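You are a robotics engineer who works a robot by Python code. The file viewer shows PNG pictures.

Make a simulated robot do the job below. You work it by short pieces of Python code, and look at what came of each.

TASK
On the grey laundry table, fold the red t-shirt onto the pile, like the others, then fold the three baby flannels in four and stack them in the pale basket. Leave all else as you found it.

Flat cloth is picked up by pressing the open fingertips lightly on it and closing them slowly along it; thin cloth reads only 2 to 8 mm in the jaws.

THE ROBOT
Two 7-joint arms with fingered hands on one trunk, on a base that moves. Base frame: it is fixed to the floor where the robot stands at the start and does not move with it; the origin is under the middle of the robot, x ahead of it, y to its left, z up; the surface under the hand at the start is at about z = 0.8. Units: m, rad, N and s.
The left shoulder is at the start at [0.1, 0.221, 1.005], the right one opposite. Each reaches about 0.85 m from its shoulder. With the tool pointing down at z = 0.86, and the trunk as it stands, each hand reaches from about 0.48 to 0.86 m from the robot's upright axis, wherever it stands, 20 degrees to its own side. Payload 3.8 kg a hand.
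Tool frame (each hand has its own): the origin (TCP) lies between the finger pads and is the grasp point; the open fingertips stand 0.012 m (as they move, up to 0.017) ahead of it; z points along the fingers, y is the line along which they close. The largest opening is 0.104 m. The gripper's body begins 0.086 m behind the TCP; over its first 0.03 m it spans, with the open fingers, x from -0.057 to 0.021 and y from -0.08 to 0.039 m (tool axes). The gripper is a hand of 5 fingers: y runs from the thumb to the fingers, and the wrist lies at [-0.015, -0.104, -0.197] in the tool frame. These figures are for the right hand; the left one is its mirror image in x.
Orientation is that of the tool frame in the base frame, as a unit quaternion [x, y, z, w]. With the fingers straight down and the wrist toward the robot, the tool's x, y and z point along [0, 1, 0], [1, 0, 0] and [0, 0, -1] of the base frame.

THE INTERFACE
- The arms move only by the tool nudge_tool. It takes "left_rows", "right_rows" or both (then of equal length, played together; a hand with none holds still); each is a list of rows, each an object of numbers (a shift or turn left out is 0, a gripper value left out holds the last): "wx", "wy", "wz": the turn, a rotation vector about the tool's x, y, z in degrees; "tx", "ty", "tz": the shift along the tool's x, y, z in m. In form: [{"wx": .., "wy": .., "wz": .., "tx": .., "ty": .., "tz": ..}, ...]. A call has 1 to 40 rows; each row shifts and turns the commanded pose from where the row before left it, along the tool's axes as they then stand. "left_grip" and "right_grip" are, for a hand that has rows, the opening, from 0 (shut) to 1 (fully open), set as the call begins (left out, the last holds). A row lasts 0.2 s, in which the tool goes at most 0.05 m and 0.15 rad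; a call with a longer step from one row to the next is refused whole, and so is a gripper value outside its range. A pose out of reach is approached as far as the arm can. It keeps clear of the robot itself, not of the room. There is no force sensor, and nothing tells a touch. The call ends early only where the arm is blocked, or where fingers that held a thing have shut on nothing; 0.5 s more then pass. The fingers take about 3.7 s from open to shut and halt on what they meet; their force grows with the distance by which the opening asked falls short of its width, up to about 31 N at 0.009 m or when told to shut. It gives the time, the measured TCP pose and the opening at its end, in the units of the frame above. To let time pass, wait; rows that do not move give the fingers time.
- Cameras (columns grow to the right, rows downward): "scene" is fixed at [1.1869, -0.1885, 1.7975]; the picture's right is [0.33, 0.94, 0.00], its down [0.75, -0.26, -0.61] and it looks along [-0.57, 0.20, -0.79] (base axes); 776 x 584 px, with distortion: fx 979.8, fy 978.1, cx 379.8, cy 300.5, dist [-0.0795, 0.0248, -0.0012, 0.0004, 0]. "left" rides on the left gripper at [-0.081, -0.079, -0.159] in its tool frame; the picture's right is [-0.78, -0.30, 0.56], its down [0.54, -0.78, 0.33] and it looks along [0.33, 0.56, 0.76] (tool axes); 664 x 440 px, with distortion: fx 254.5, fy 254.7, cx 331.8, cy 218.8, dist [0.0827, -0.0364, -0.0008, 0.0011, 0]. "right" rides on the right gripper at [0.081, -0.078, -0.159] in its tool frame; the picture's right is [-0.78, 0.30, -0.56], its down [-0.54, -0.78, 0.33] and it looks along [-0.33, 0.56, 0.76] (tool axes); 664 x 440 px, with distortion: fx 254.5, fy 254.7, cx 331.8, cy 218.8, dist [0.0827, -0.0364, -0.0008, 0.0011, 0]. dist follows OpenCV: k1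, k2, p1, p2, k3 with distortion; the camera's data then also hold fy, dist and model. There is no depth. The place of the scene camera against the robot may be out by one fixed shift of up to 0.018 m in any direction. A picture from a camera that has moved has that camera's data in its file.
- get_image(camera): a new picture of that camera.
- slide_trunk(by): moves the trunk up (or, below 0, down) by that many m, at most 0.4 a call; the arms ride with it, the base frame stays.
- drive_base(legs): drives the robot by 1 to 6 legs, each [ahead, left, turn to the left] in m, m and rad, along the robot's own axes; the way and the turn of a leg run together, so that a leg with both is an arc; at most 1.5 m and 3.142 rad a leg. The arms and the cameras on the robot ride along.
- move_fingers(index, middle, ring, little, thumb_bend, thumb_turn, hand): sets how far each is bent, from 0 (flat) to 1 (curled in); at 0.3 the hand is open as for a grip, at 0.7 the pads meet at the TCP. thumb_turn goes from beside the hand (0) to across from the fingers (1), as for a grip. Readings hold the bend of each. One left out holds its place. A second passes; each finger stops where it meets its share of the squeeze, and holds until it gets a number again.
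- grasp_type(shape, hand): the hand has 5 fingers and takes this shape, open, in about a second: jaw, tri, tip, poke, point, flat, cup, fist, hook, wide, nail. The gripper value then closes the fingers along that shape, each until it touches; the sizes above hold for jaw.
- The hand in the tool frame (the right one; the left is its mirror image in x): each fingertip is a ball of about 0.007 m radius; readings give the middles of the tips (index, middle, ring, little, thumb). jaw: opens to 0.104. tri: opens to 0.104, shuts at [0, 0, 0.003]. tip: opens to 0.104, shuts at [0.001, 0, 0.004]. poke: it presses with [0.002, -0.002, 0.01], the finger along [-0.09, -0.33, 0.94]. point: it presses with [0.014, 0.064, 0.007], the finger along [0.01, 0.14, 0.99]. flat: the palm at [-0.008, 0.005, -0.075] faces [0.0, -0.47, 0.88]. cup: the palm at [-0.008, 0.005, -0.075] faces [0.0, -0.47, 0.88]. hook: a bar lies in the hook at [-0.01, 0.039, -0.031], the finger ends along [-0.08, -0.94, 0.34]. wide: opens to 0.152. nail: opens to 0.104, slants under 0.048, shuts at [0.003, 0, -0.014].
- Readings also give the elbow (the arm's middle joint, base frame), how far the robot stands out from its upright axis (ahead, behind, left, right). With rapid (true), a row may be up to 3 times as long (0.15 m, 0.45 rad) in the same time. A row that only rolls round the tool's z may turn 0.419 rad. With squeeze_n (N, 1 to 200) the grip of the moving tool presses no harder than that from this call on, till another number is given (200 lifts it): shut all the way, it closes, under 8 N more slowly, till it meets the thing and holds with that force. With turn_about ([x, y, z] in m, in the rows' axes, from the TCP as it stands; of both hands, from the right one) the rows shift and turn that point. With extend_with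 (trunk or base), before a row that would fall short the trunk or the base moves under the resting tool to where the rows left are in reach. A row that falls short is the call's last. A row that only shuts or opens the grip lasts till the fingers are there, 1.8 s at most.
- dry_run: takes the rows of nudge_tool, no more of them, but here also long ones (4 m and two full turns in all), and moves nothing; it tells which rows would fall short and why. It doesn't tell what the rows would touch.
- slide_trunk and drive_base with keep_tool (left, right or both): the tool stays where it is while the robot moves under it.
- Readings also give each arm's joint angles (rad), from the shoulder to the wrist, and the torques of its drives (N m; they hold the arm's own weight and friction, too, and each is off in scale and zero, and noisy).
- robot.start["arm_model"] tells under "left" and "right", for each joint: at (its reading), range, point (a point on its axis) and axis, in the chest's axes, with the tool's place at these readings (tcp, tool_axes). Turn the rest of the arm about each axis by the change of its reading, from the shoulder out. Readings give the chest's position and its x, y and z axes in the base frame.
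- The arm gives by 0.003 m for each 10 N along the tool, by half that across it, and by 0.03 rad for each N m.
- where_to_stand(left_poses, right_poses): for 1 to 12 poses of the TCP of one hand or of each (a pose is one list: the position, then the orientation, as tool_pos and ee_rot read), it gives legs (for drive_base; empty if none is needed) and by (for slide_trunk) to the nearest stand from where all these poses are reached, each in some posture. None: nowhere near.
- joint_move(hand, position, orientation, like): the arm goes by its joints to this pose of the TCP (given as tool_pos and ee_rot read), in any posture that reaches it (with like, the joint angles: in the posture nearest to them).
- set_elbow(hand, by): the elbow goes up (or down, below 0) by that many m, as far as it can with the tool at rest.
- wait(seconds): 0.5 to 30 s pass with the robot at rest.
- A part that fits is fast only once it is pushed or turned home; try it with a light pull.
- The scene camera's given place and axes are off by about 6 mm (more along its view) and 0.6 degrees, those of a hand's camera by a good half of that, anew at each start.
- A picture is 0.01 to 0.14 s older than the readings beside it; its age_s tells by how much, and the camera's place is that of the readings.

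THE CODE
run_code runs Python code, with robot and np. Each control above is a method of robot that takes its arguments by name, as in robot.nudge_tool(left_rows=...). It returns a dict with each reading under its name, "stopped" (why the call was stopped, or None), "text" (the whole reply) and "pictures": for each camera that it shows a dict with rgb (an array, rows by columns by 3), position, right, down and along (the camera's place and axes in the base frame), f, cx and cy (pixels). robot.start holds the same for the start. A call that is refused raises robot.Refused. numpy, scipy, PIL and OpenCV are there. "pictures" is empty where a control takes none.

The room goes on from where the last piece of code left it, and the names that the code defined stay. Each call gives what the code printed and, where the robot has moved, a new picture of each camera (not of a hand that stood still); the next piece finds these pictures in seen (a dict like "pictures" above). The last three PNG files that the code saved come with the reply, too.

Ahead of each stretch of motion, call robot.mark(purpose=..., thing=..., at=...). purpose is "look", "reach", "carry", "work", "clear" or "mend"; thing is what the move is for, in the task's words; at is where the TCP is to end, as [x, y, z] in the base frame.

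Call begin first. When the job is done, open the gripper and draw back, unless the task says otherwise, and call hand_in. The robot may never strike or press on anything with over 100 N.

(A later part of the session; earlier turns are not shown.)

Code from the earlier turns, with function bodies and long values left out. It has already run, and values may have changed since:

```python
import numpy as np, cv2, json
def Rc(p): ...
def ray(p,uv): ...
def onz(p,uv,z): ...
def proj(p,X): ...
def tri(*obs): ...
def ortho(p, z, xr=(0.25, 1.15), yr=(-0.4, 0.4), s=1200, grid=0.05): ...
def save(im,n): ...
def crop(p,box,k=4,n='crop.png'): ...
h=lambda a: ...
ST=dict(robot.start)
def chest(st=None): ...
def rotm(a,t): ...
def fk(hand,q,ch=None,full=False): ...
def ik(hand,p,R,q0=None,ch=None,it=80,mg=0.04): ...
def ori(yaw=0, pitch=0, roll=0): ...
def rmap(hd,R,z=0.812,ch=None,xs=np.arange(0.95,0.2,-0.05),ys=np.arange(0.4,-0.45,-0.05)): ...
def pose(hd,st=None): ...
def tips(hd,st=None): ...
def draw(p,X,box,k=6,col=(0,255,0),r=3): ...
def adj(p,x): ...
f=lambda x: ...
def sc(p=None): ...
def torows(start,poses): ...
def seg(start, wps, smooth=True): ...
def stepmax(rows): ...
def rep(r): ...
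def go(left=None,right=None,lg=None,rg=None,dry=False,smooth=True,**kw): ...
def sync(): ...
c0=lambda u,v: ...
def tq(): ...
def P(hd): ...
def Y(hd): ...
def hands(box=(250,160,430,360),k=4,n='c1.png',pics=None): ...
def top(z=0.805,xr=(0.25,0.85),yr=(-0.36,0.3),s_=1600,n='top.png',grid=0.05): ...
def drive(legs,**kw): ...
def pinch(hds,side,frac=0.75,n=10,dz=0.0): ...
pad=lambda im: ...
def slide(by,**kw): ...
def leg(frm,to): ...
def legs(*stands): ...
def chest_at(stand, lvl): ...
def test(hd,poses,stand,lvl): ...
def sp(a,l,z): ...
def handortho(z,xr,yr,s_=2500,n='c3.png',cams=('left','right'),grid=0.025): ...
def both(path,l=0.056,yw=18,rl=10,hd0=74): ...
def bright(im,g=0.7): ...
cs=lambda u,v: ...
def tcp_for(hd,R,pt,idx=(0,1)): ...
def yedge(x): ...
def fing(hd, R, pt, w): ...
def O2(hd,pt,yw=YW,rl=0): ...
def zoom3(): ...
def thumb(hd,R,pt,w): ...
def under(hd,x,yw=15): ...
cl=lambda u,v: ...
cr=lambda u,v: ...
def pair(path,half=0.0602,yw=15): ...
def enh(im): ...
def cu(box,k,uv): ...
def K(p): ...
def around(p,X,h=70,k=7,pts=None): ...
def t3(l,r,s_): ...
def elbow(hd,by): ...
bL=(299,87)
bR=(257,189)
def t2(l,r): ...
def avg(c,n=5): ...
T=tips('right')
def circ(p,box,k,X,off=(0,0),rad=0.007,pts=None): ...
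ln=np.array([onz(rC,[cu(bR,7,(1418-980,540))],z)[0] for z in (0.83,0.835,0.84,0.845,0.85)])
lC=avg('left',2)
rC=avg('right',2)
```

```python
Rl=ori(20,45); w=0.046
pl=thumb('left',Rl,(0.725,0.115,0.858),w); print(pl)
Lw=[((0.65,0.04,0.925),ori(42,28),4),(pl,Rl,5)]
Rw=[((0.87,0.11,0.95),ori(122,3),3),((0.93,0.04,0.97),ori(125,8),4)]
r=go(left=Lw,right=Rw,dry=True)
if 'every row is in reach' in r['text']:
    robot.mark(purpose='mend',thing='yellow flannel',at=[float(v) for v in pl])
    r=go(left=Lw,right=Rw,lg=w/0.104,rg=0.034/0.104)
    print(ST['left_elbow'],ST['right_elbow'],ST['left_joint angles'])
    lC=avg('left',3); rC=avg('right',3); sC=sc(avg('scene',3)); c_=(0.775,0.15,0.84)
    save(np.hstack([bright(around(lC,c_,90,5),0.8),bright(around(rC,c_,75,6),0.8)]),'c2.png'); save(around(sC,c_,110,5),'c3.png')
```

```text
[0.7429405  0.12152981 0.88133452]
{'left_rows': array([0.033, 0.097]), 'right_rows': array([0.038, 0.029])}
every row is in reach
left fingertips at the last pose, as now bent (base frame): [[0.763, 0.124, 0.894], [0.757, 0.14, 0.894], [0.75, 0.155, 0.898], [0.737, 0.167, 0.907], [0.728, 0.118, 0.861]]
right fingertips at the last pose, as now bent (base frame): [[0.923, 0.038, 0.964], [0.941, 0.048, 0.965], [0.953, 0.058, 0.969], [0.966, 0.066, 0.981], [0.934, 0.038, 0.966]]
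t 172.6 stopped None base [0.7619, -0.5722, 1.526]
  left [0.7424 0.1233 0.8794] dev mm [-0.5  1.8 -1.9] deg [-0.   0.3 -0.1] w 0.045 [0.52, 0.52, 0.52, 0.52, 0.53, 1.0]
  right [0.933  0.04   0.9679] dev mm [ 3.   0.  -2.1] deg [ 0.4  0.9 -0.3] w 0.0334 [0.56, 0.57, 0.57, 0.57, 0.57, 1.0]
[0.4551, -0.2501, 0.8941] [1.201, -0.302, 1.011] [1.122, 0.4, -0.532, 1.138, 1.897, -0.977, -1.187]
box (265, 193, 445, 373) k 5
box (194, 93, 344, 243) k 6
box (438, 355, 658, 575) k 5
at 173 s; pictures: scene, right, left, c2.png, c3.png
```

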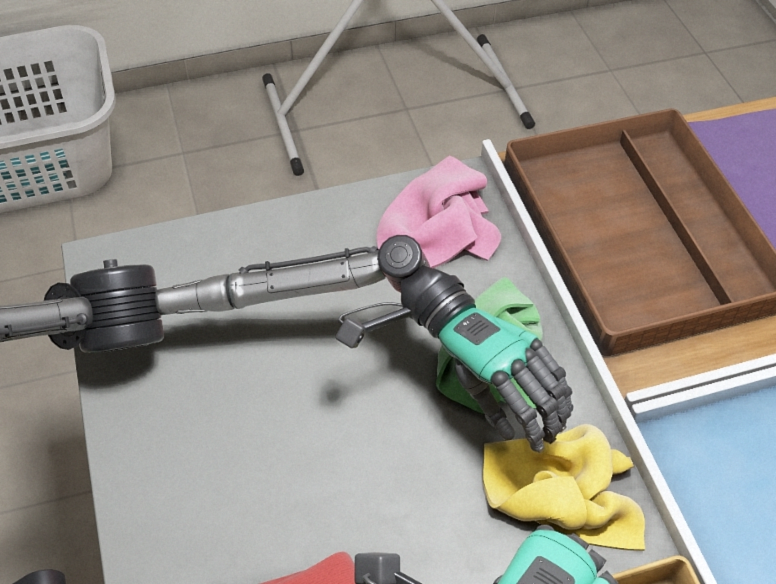

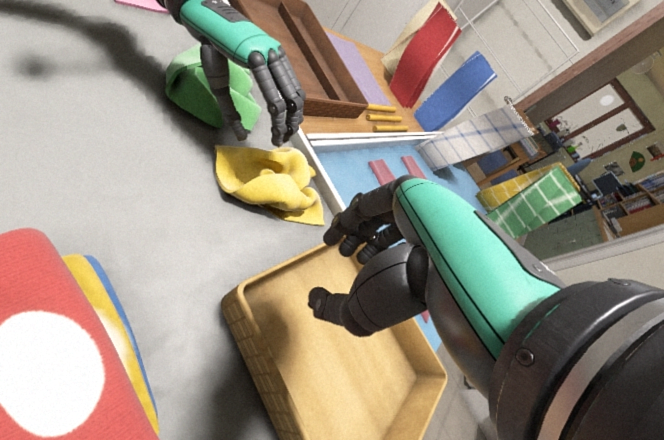

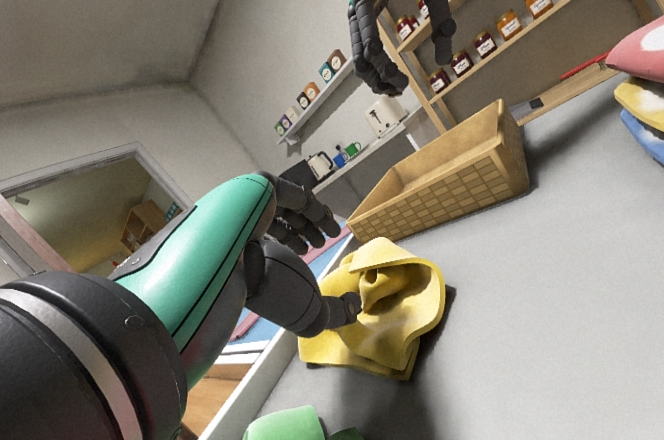

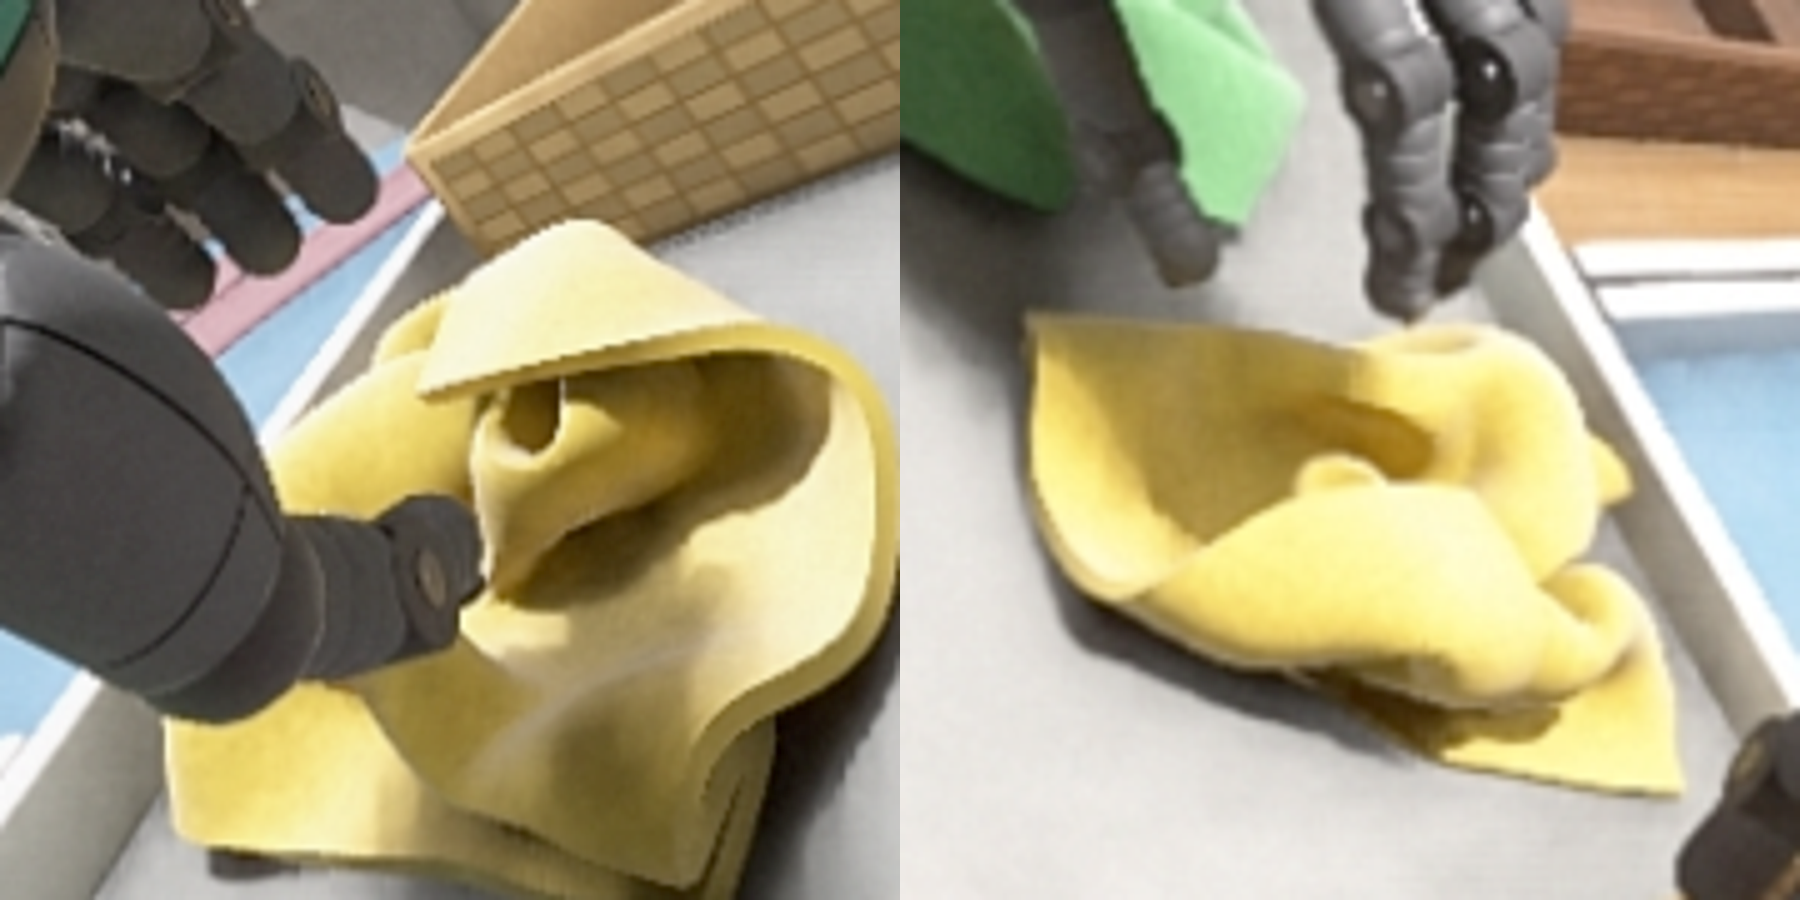

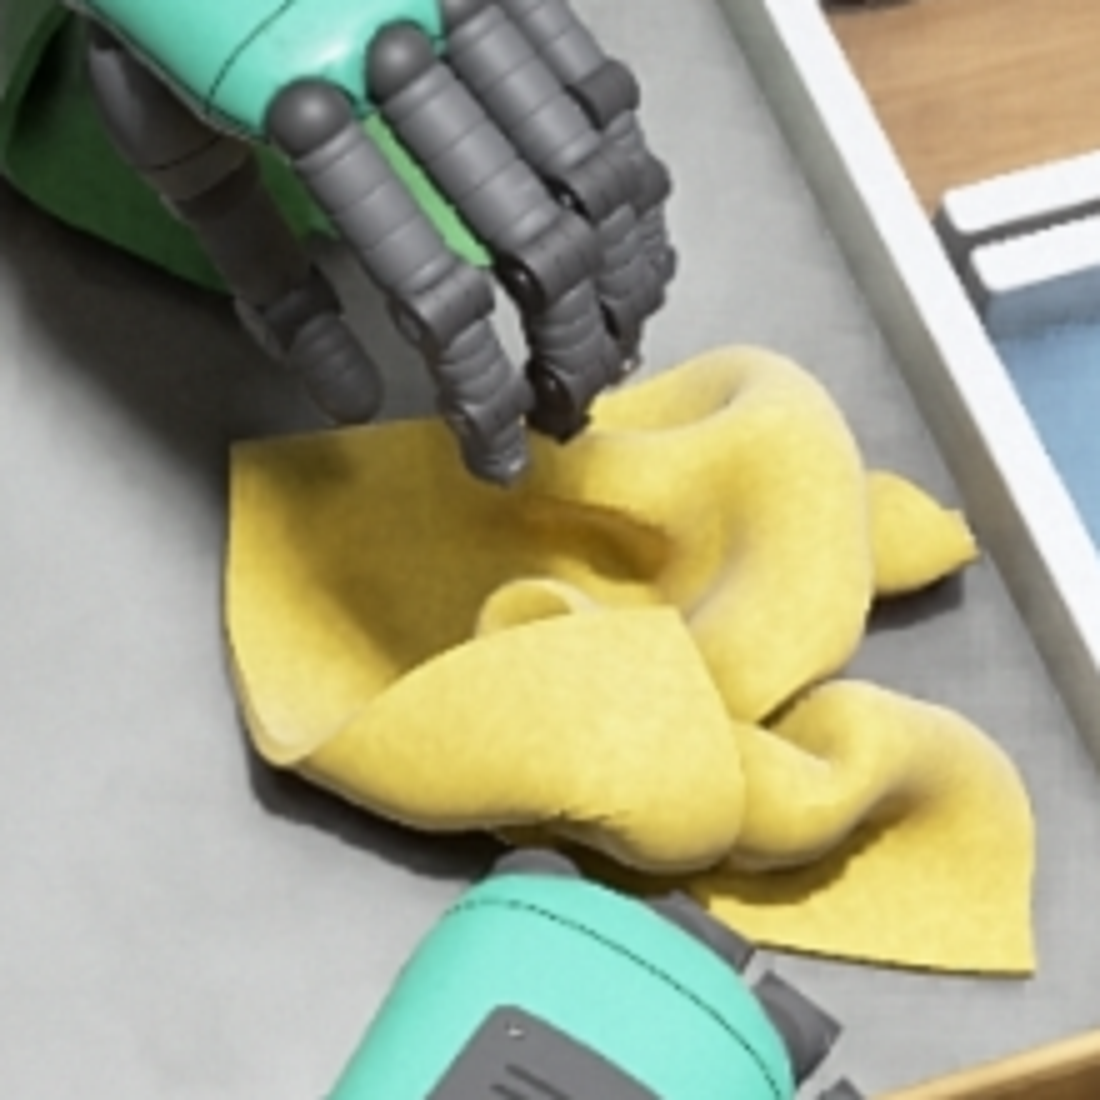

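```python
bL=(265,193); bR=(194,93); bS=(438,355)
def t3(l,r,s_):
    o=[]
    if l: o.append((lC,cu(bL,5,l)))
    if r: o.append((rC,cu(bR,6,(r[0]-900,r[1]))))
    if s_: o.append((sC,cu(bS,5,s_)))
    return tri(*o)
print(tips('left').round(4))
print('thumb',t3((440,530),None,(350,390)),t3((440,530),(1190,255),None))
print('index',t3((342,190),None,(497,455)),t3((342,190),(1403,290),None))
print('J',t3((418,388),None,(675,607)),t3((418,388),(1475,492),None))
print('I',t3((690,885),None,(232,443)),t3((690,885),(1028,315),None))
print('pleat',t3((520,465),None,(500,590)),t3((520,465),(1320,462),None))
hemL=[(418,388),(480,376),(560,358),(640,338),(720,322),(790,330),(850,362),(888,420),(897,500),(890,590),(855,665),(790,700),(720,740),(700,820),(690,885)]
hemS=np.array([(675,607),(600,610),(540,620),(470,642),(410,672),(360,712),(315,750),(285,766),(255,745),(235,680),(224,610),(228,520),(232,443)],float)
def curve(pa,A,pb,B):
    t=np.linspace(0,len(B)-1,300); Bi=np.c_[np.interp(t,range(len(B)),B[:,0]),np.interp(t,range(len(B)),B[:,1])]
    for a in A:
        res=[tri((pa,a),(pb,b)) for b in Bi[::3]]; i=int(np.argmin([r[1][0] for r in res])); print(res[i],i)
curve(lC,[cu(bL,5,h) for h in hemL[:8]],sC,np.array([cu(bS,5,h) for h in hemS[:8]]))
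save(np.hstack([circ(lC,(265,193,445,373),5,tips('left')),circ(sC,(458,365,638,545),5,tips('left'))]),'c2.png')
```

```text
[[0.7669 0.1258 0.8979]
 [0.7615 0.1419 0.8979]
 [0.7534 0.1565 0.9008]
 [0.7421 0.1689 0.9115]
 [0.724  0.1164 0.8553]]
thumb (array([0.7307, 0.1183, 0.8556]), [0.0007, 0.0007]) (array([0.7306, 0.1204, 0.8576]), [0.0035, 0.0035])
index (array([0.773 , 0.1293, 0.8954]), [0.0002, 0.0002]) (array([0.7727, 0.1318, 0.8977]), [0.003, 0.003])
J (array([0.7971, 0.168 , 0.8441]), [0.0002, 0.0002]) (array([0.7955, 0.1689, 0.8467]), [0.003, 0.003])
I (array([0.7124, 0.1025, 0.8092]), [0.0003, 0.0003]) (array([0.7109, 0.1045, 0.8132]), [0.0044, 0.0044])
pleat (array([0.7759, 0.1382, 0.8332]), [0.0006, 0.0006]) (array([0.774 , 0.1399, 0.8362]), [0.003, 0.003])
(array([0.7971, 0.168 , 0.8441]), [0.0002, 0.0002]) 0
(array([0.7915, 0.147 , 0.8446]), [0.0001, 0.0001]) 20
(array([0.7897, 0.1273, 0.8434]), [0.0, 0.0]) 39
(array([0.7908, 0.1114, 0.8414]), [0.0002, 0.0002]) 54
(array([0.7939, 0.0979, 0.8375]), [0.0001, 0.0001]) 69
(array([0.7956, 0.089 , 0.831 ]), [0.0001, 0.0001]) 81
(array([0.7946, 0.0832, 0.8226]), [0.0, 0.0]) 93
(array([0.7913, 0.0825, 0.8124]), [0.0003, 0.0003]) 99
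at 173 s; pictures: c2.png
```

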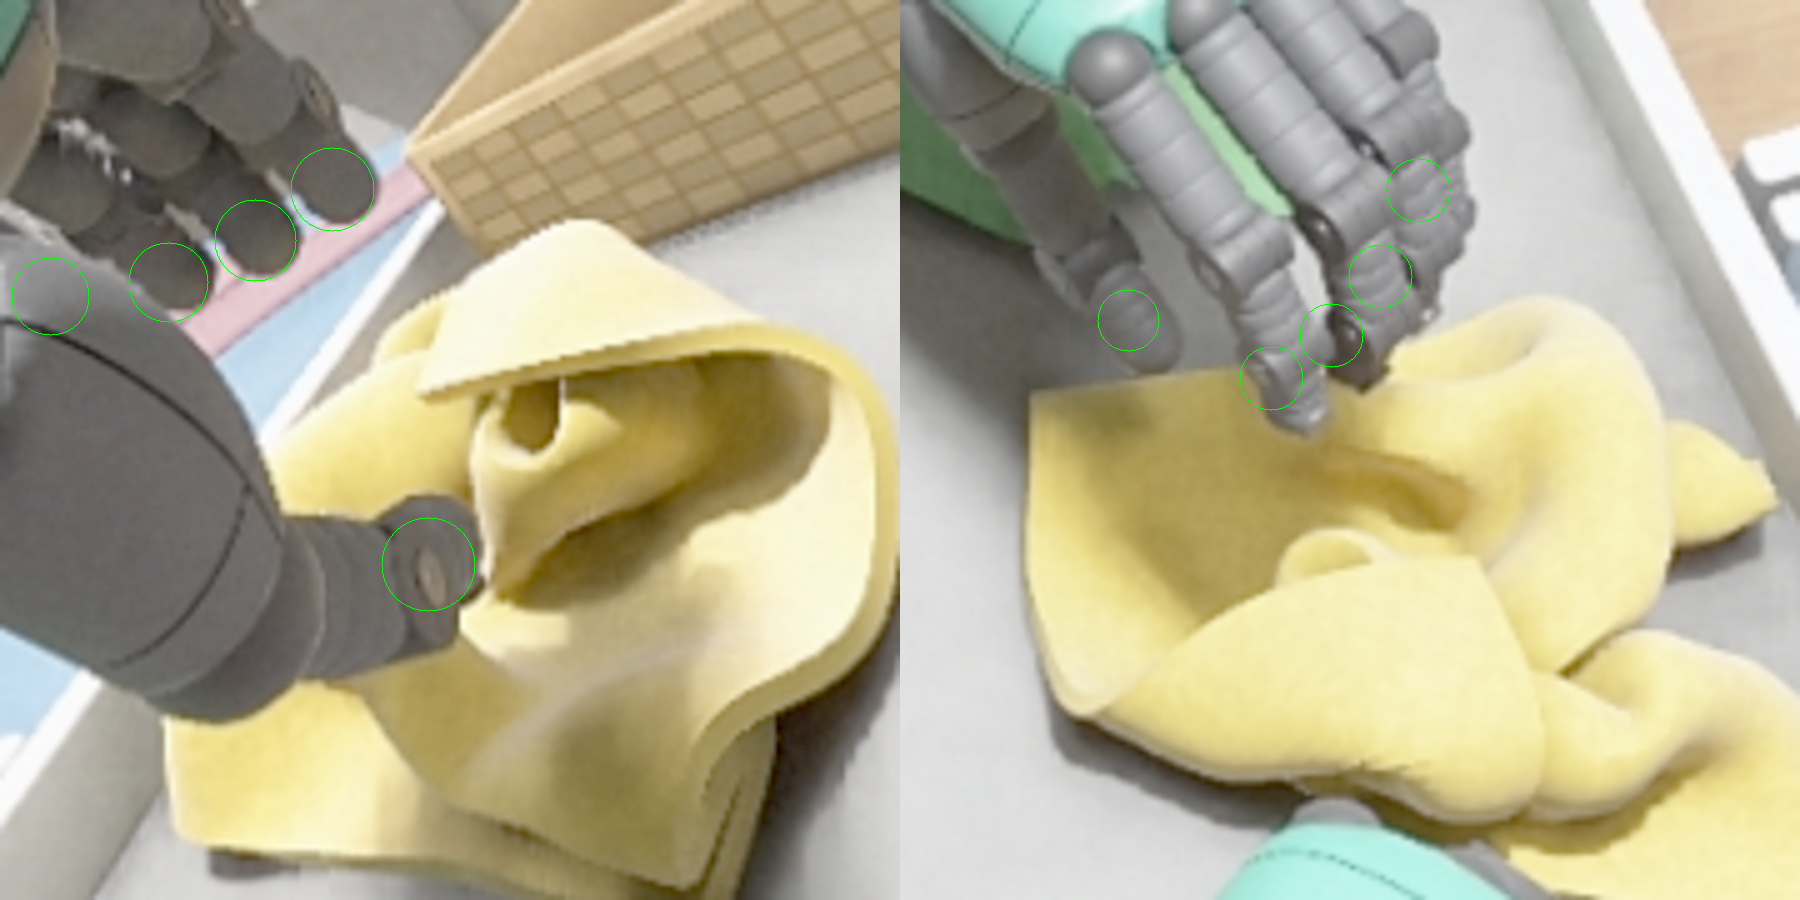

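```python
r=elbow('left',0.07)
TP=lambda pt,R=Rl:thumb('left',R,pt,0.045)
Lw=[(TP((0.76,0.109,0.834)),Rl,3),(TP((0.799,0.110,0.829)),Rl,3),(TP((0.801,0.116,0.852)),Rl,3),(TP((0.804,0.146,0.857)),Rl,3)]
r=go(left=Lw,dry=True)
def views(c_,hl=90,kl=5,hr=75,kr=6,hs=90,ks=5):
    global lC,rC,sC
    lC=avg('left',3); rC=avg('right',3); sC=sc(avg('scene',3))
    save(np.hstack([bright(around(lC,c_,hl,kl),0.8),bright(around(rC,c_,hr,kr),0.8)]),'c2.png'); save(around(sC,c_,hs,ks),'c3.png')
if 'every row is in reach' in r['text']:
    robot.mark(purpose='reach',thing='yellow flannel',at=[float(v) for v in Lw[-1][0]])
    r=go(left=Lw); print(ST['left_elbow'],tips('left')[4])
    views((0.80,0.145,0.855))
```

```text
left None [0.406, -0.237, 0.963] [1.422, 0.628, -1.19, 1.138, 2.602, -0.737, -1.45] 174.0
{'left_rows': array([0.016, 0.   ])}
every row is in reach
left fingertips at the last pose, as now bent (base frame): [[0.846, 0.157, 0.897], [0.84, 0.173, 0.897], [0.832, 0.187, 0.901], [0.82, 0.2, 0.911], [0.802, 0.147, 0.855]]
t 176.9 stopped None base [0.7619, -0.5722, 1.526]
  left [0.8214 0.1539 0.8779] dev mm [-0.2  1.5 -2.1] deg [ 0.1  0.2 -0.2] w 0.045 [0.52, 0.52, 0.52, 0.52, 0.53, 1.0]
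  right [0.9328 0.0398 0.9683] dev mm [ 2.8 -0.2 -1.7] deg [ 0.4  0.9 -0.3] w 0.0334 [0.56, 0.57, 0.57, 0.57, 0.57, 1.0]
[0.491, -0.2098, 0.951] [0.80305079 0.14705814 0.85376941]
box (259, 216, 439, 396) k 5
box (204, 103, 354, 253) k 6
box (465, 390, 645, 570) k 5
at 177 s; pictures: scene, left, c2.png, c3.png
```

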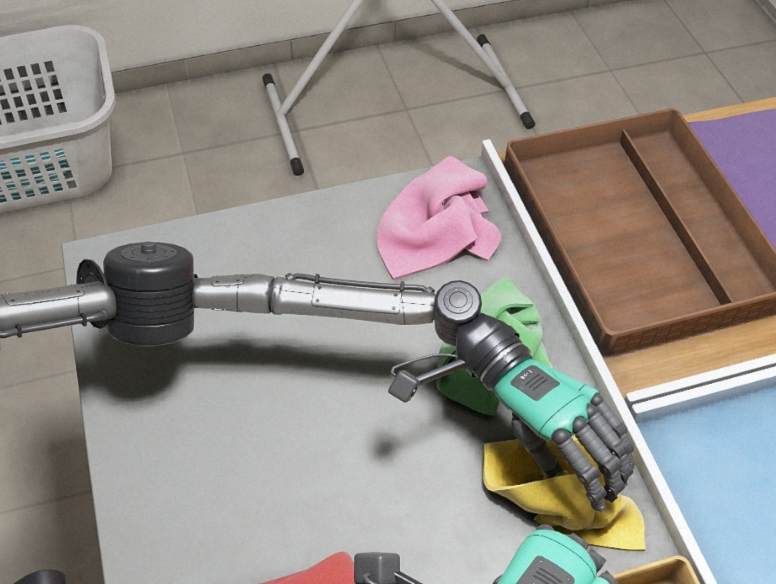

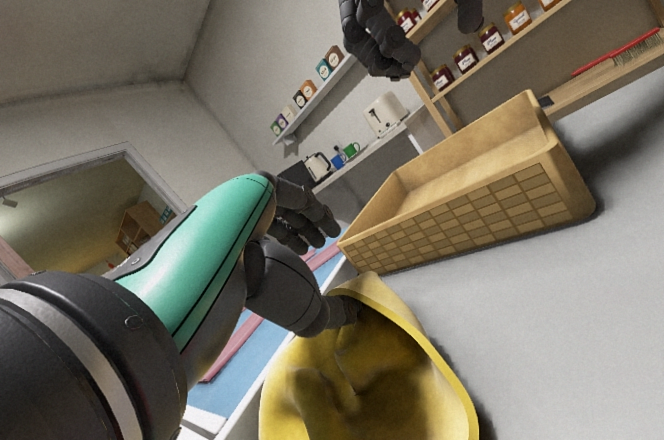

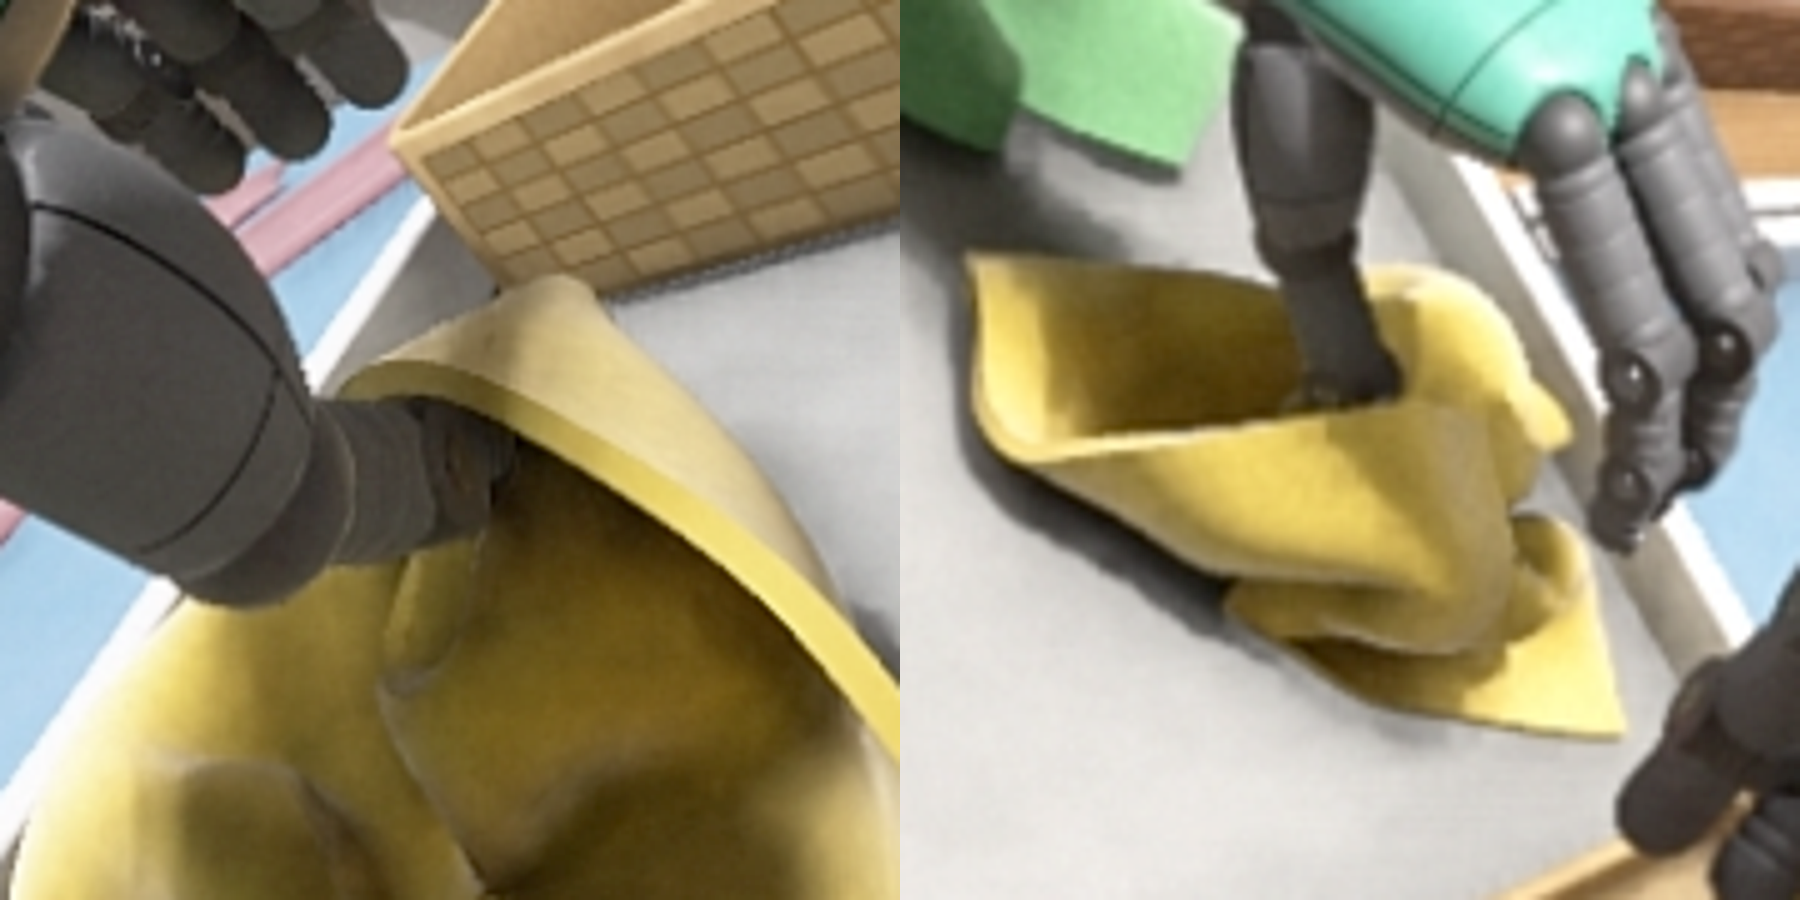

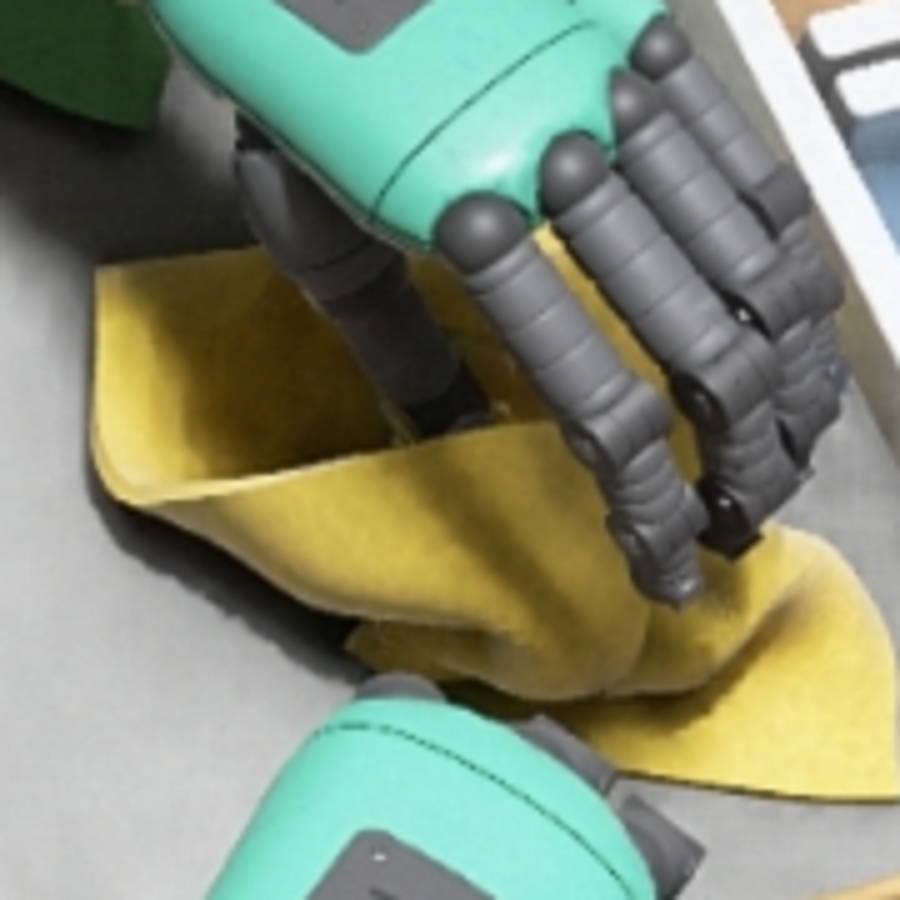

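```python
p0=P('left')-0.85*0.0225*Y('left')
Lw=[(p0,None,8),(p0,None,2),(p0+[-0.003,-0.012,0.05],ori(24,43),3),((0.775,0.065,1.01),ori(38,36),4),((0.71,-0.01,1.085),ori(55,28),4)]
r=go(left=Lw,dry=True)
if 'every row is in reach' in r['text']:
    robot.mark(purpose='work',thing='yellow flannel',at=[0.71,-0.01,1.085])
    r=go(left=Lw,lg=0); print(ST['left_elbow'],ST['left_joint angles'])
    views((0.71,-0.01,0.95),130,4,130,4,150,3)
```

```text
{'left_rows': array([0.034, 0.082])}
every row is in reach
left fingertips at the last pose, as now bent (base frame): [[0.731, 0.012, 1.094], [0.717, 0.021, 1.094], [0.703, 0.03, 1.098], [0.688, 0.036, 1.11], [0.695, -0.029, 1.067]]
t 181.5 stopped None base [0.7619, -0.5722, 1.526]
  left [ 0.7096 -0.0082  1.0839] dev mm [-0.4  1.8 -1.1] deg [-0.1  0.1  0.1] w 0.0 [0.68, 0.71, 0.72, 0.72, 0.7, 1.0]
  right [0.9327 0.0393 0.9685] dev mm [ 2.7 -0.7 -1.5] deg [ 0.4  0.9 -0.3] w 0.0334 [0.56, 0.57, 0.57, 0.57, 0.57, 1.0]
[0.32, -0.334, 1.1721] [2.608, 1.0, -1.941, 2.077, 1.377, -0.674, 0.775]
box (294, 180, 554, 440) k 4
box (0, 0, 260, 260) k 4
box (241, 257, 541, 557) k 3
at 184 s; pictures: scene, left, c3.png
```

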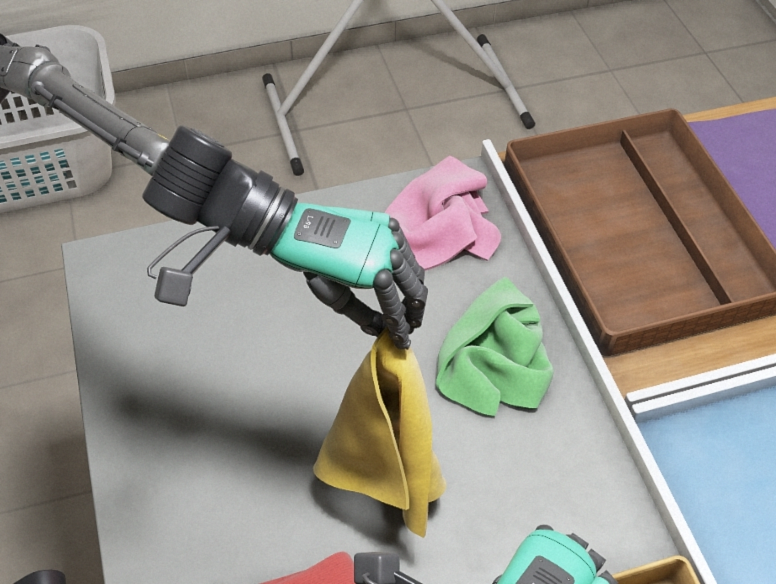

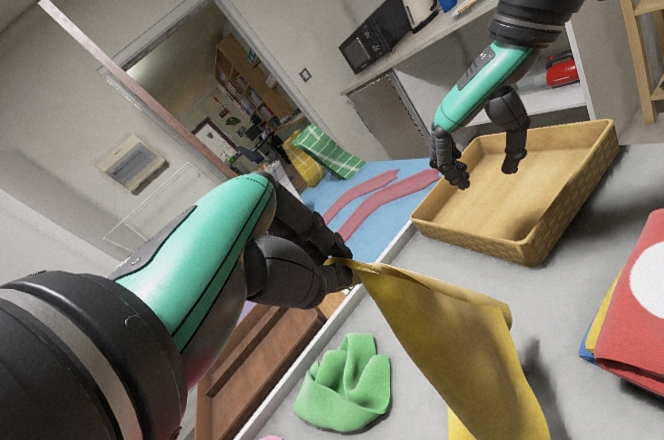

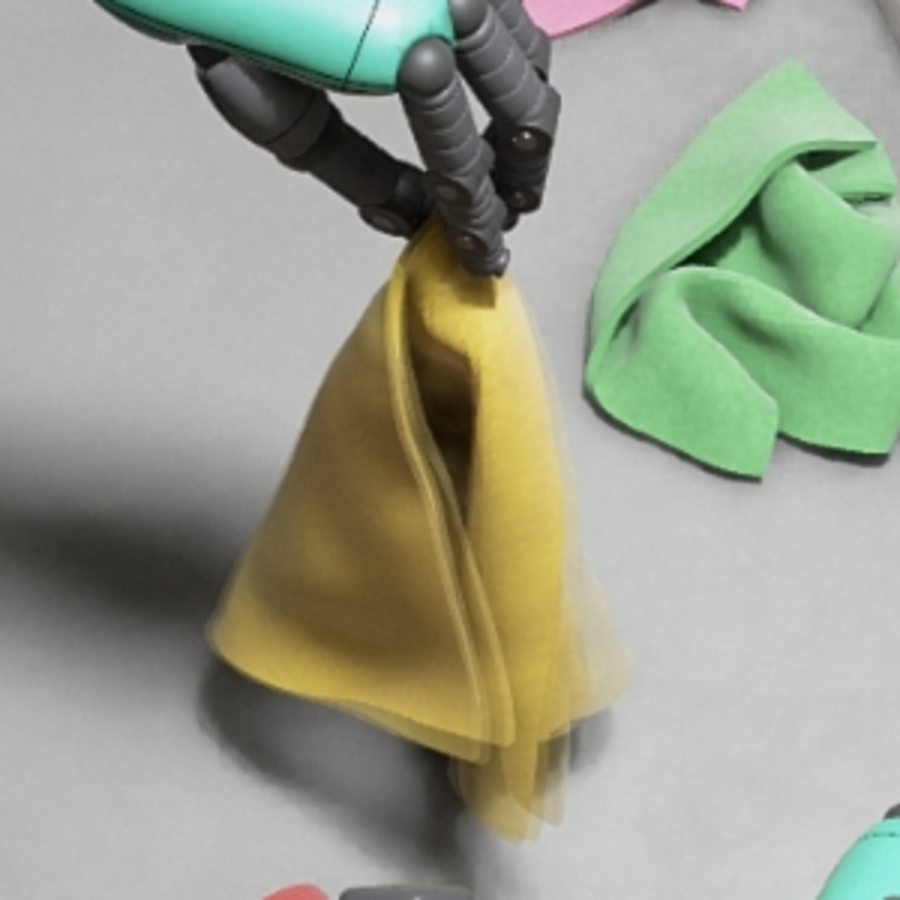

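```python
lC=avg('left',1); rC=avg('right',1); sC=sc()
save(rC['rgb'],'c1.png')
save(np.hstack([bright(crop(lC,(320,220,620,440),4,None),0.7),bright(crop(sC,(300,320,465,540),4,None),0.8)]),'c2.png')
save(bright(crop(rC,(0,0,260,220),4,None),0.8),'c3.png')
```

```text
at 185 s; pictures: c1.png, c2.png, c3.png
```

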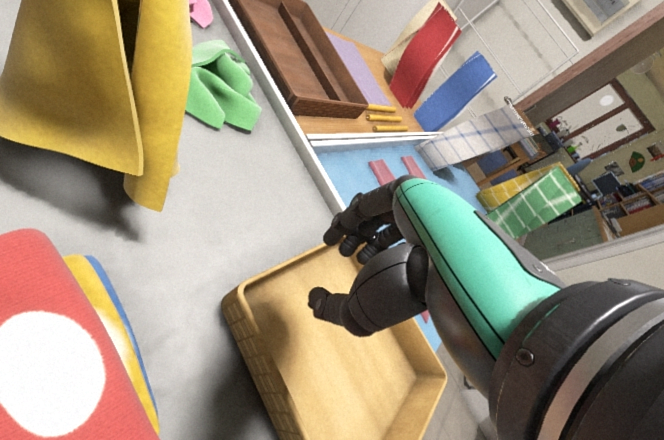

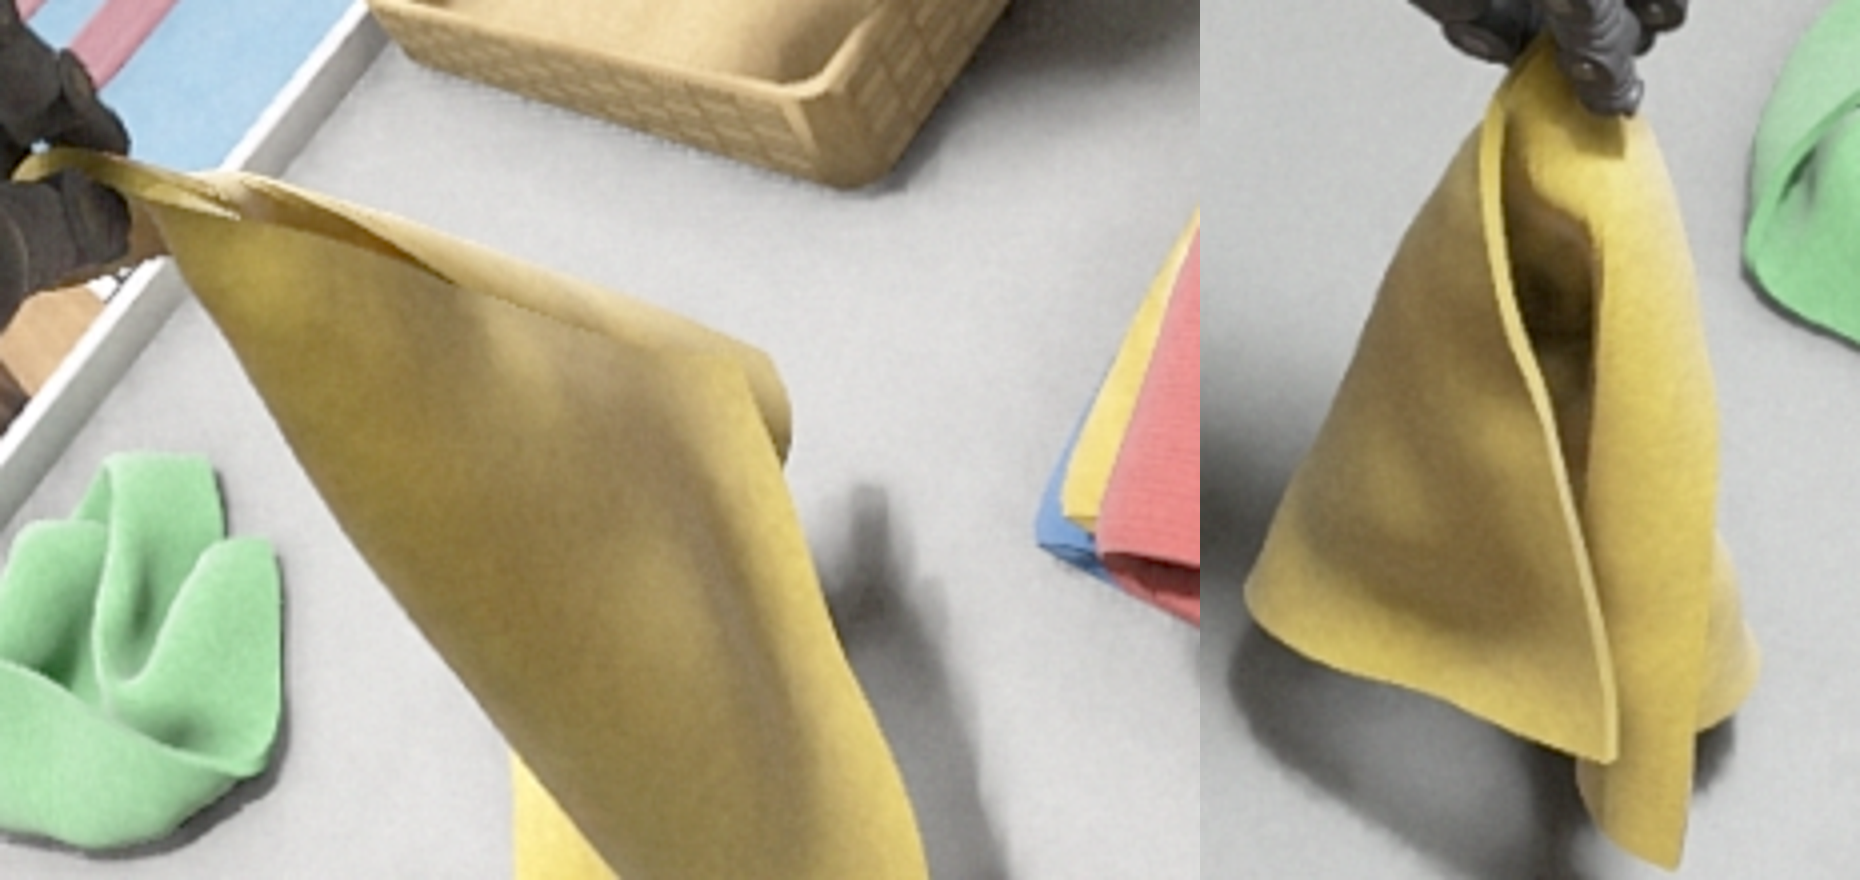

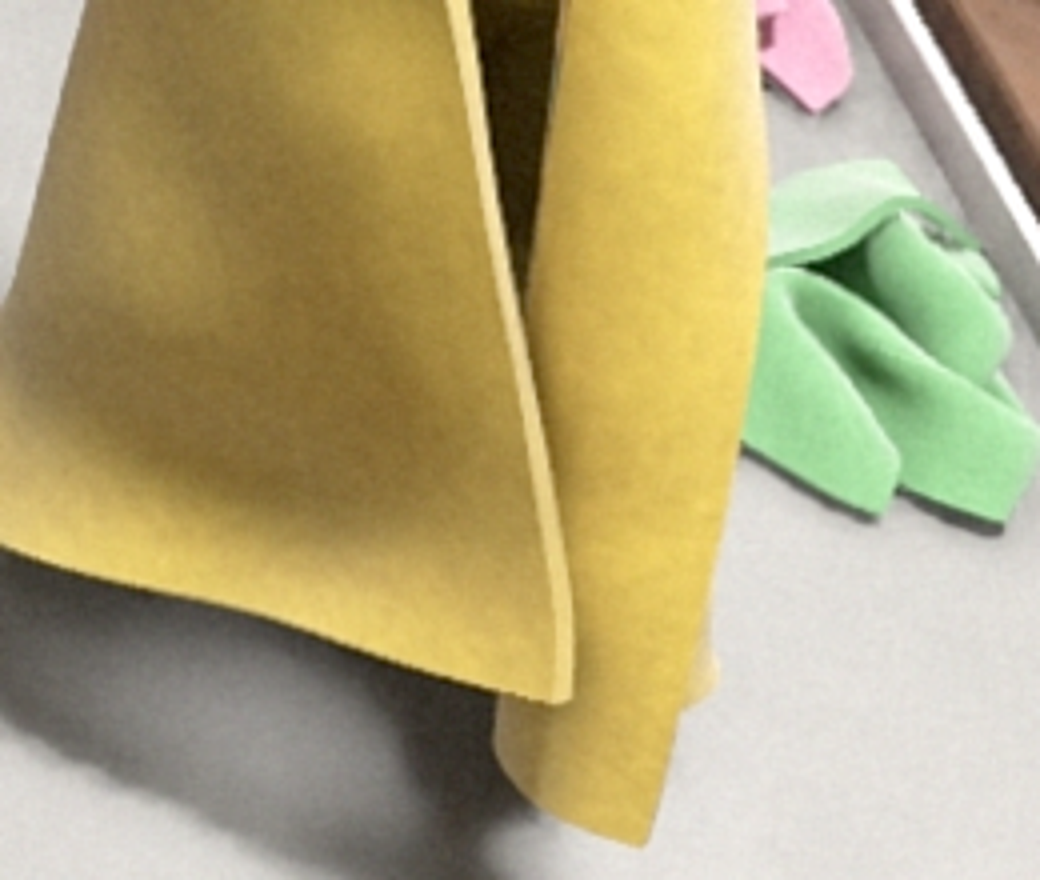

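```python
def T3(l,r,s_):
    o=[]
    if l: o.append((lC,cu((320,220),4,l)))
    if r: o.append((rC,cu((0,0),4,r)))
    if s_: o.append((sC,cu((300,320),4,(s_[0]-1200,s_[1]))))
    return tri(*o)
print('I',T3((742,358),(565,700),(1612,760)),T3((742,358),(565,700),None),T3((742,358),None,(1612,760)))
print('K',T3((785,375),(645,845),(1678,868)),T3(None,(645,845),(1678,868)))
print('L?',T3(None,(718,680),(1757,670)))
print('hem JI'); curve(lC,[cu((320,220),4,h) for h in[(240,212),(350,245),(450,283),(560,318),(660,348)]],sC,np.array([cu((300,320),4,(h[0]-1200,h[1])) for h in[(1540,45),(1495,105),(1490,200),(1510,310),(1550,440),(1585,590),(1610,700),(1612,760)]]))
print('hem IL'); curve(lC,[cu((320,220),4,h) for h in[(760,410),(790,490),(820,600),(860,690),(910,800)]],sC,np.array([cu((300,320),4,(h[0]-1200,h[1])) for h in[(1612,760),(1520,732),(1420,688),(1330,665),(1270,628),(1245,595)]]))
print(tips('left'))
```

```text
I (array([ 0.7957, -0.0247,  0.9013]), [0.001, 0.0037, 0.0042]) (array([ 0.7948, -0.0224,  0.9009]), [0.0017, 0.0017]) (array([ 0.7959, -0.0262,  0.9   ]), [0.0024, 0.0024])
K (array([ 0.8109, -0.0121,  0.8585]), [0.0014, 0.0049, 0.0039]) (array([ 0.835 , -0.0257,  0.9155]), [0.0002, 0.0002])
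L? (array([0.7729, 0.0219, 0.8681]), [0.0009, 0.0009])
hem JI
(array([ 0.7246, -0.0348,  1.0675]), [0.0001, 0.0001]) 24
(array([ 0.735 , -0.0358,  1.0434]), [0.0, 0.0]) 37
(array([ 0.7456, -0.0332,  1.0135]), [0.0, 0.0]) 49
(array([ 0.7605, -0.0296,  0.9757]), [0.0002, 0.0002]) 62
(array([ 0.7771, -0.0267,  0.935 ]), [0.0002, 0.0002]) 76
hem IL
(array([ 0.7899, -0.0252,  0.8832]), [0.0004, 0.0004]) 0
(array([ 0.7775, -0.0333,  0.8712]), [0.0, 0.0]) 10
(array([ 0.7606, -0.0414,  0.8521]), [0.0, 0.0]) 21
(array([ 0.7467, -0.0562,  0.8531]), [0.0, 0.0]) 35
(array([ 0.7326, -0.0703,  0.8473]), [0.0002, 0.0002]) 49
[[ 0.71960603 -0.00678554  1.08222112]
 [ 0.70280264  0.00268582  1.08057811]
 [ 0.68715682  0.00769413  1.08289   ]
 [ 0.67270256  0.01230449  1.09500607]
 [ 0.70671164 -0.01320977  1.07575939]]
at 185 s; pictures: none, as the robot has not moved
```

```python
Rr=ori(105,0,60); w=0.032; print(Rr.round(2))
pr=fing('right',Rr,(0.795,-0.021,1.0),w); print(pr)
Rw=[((0.87,-0.01,1.0),ori(115,4,32),5),(pr,Rr,5)]
r=go(right=Rw,dry=True)
if 'every row is in reach' in r['text']:
    robot.mark(purpose='reach',thing='yellow flannel',at=[0.785,-0.04,0.905])
    r=go(right=Rw); print(ST['right_elbow'],ST['right_joint angles'],tips('right').round(3))
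    lC=avg('left',1); rC=avg('right',1); sC=sc()
    save(np.hstack([bright(crop(lC,(320,160,620,380),4,None),0.7),bright(crop(sC,(300,340,465,560),4,None),0.8)]),'c2.png')
    save(bright(crop(rC,(170,120,450,400),4,None),0.8),'c3.png')
```

```text
[[-0.48 -0.26 -0.84]
 [-0.13  0.97 -0.22]
 [ 0.87  0.   -0.5 ]]
[ 0.80388065 -0.04243179  1.00175   ]
{'right_rows': array([0.018, 0.114])}
every row is in reach
right fingertips at the last pose, as now bent (base frame): [[0.794, -0.021, 1.005], [0.802, -0.019, 0.99], [0.813, -0.015, 0.977], [0.83, -0.009, 0.971], [0.811, -0.068, 1.0]]
t 187.7 stopped None base [0.7619, -0.5722, 1.526]
  left [ 0.7098 -0.0079  1.0834] dev mm [-0.2  2.1 -1.6] deg [-0.1  0.3  0. ] w 0.0 [0.68, 0.71, 0.72, 0.72, 0.7, 1.0]
  right [ 0.8068 -0.0433  1.0013] dev mm [ 2.9 -0.9 -0.4] deg [ 0.1  0.7 -0.1] w 0.0334 [0.56, 0.57, 0.57, 0.57, 0.57, 1.0]
[1.2069, -0.328, 0.9602] [1.248, 0.887, -0.78, 1.936, 1.702, -0.862, 0.869] [[ 0.794 -0.02   1.004]
 [ 0.802 -0.019  0.99 ]
 [ 0.813 -0.016  0.977]
 [ 0.83  -0.009  0.971]
 [ 0.81  -0.068  0.999]]
at 188 s; pictures: scene, right, c2.png, c3.png
```

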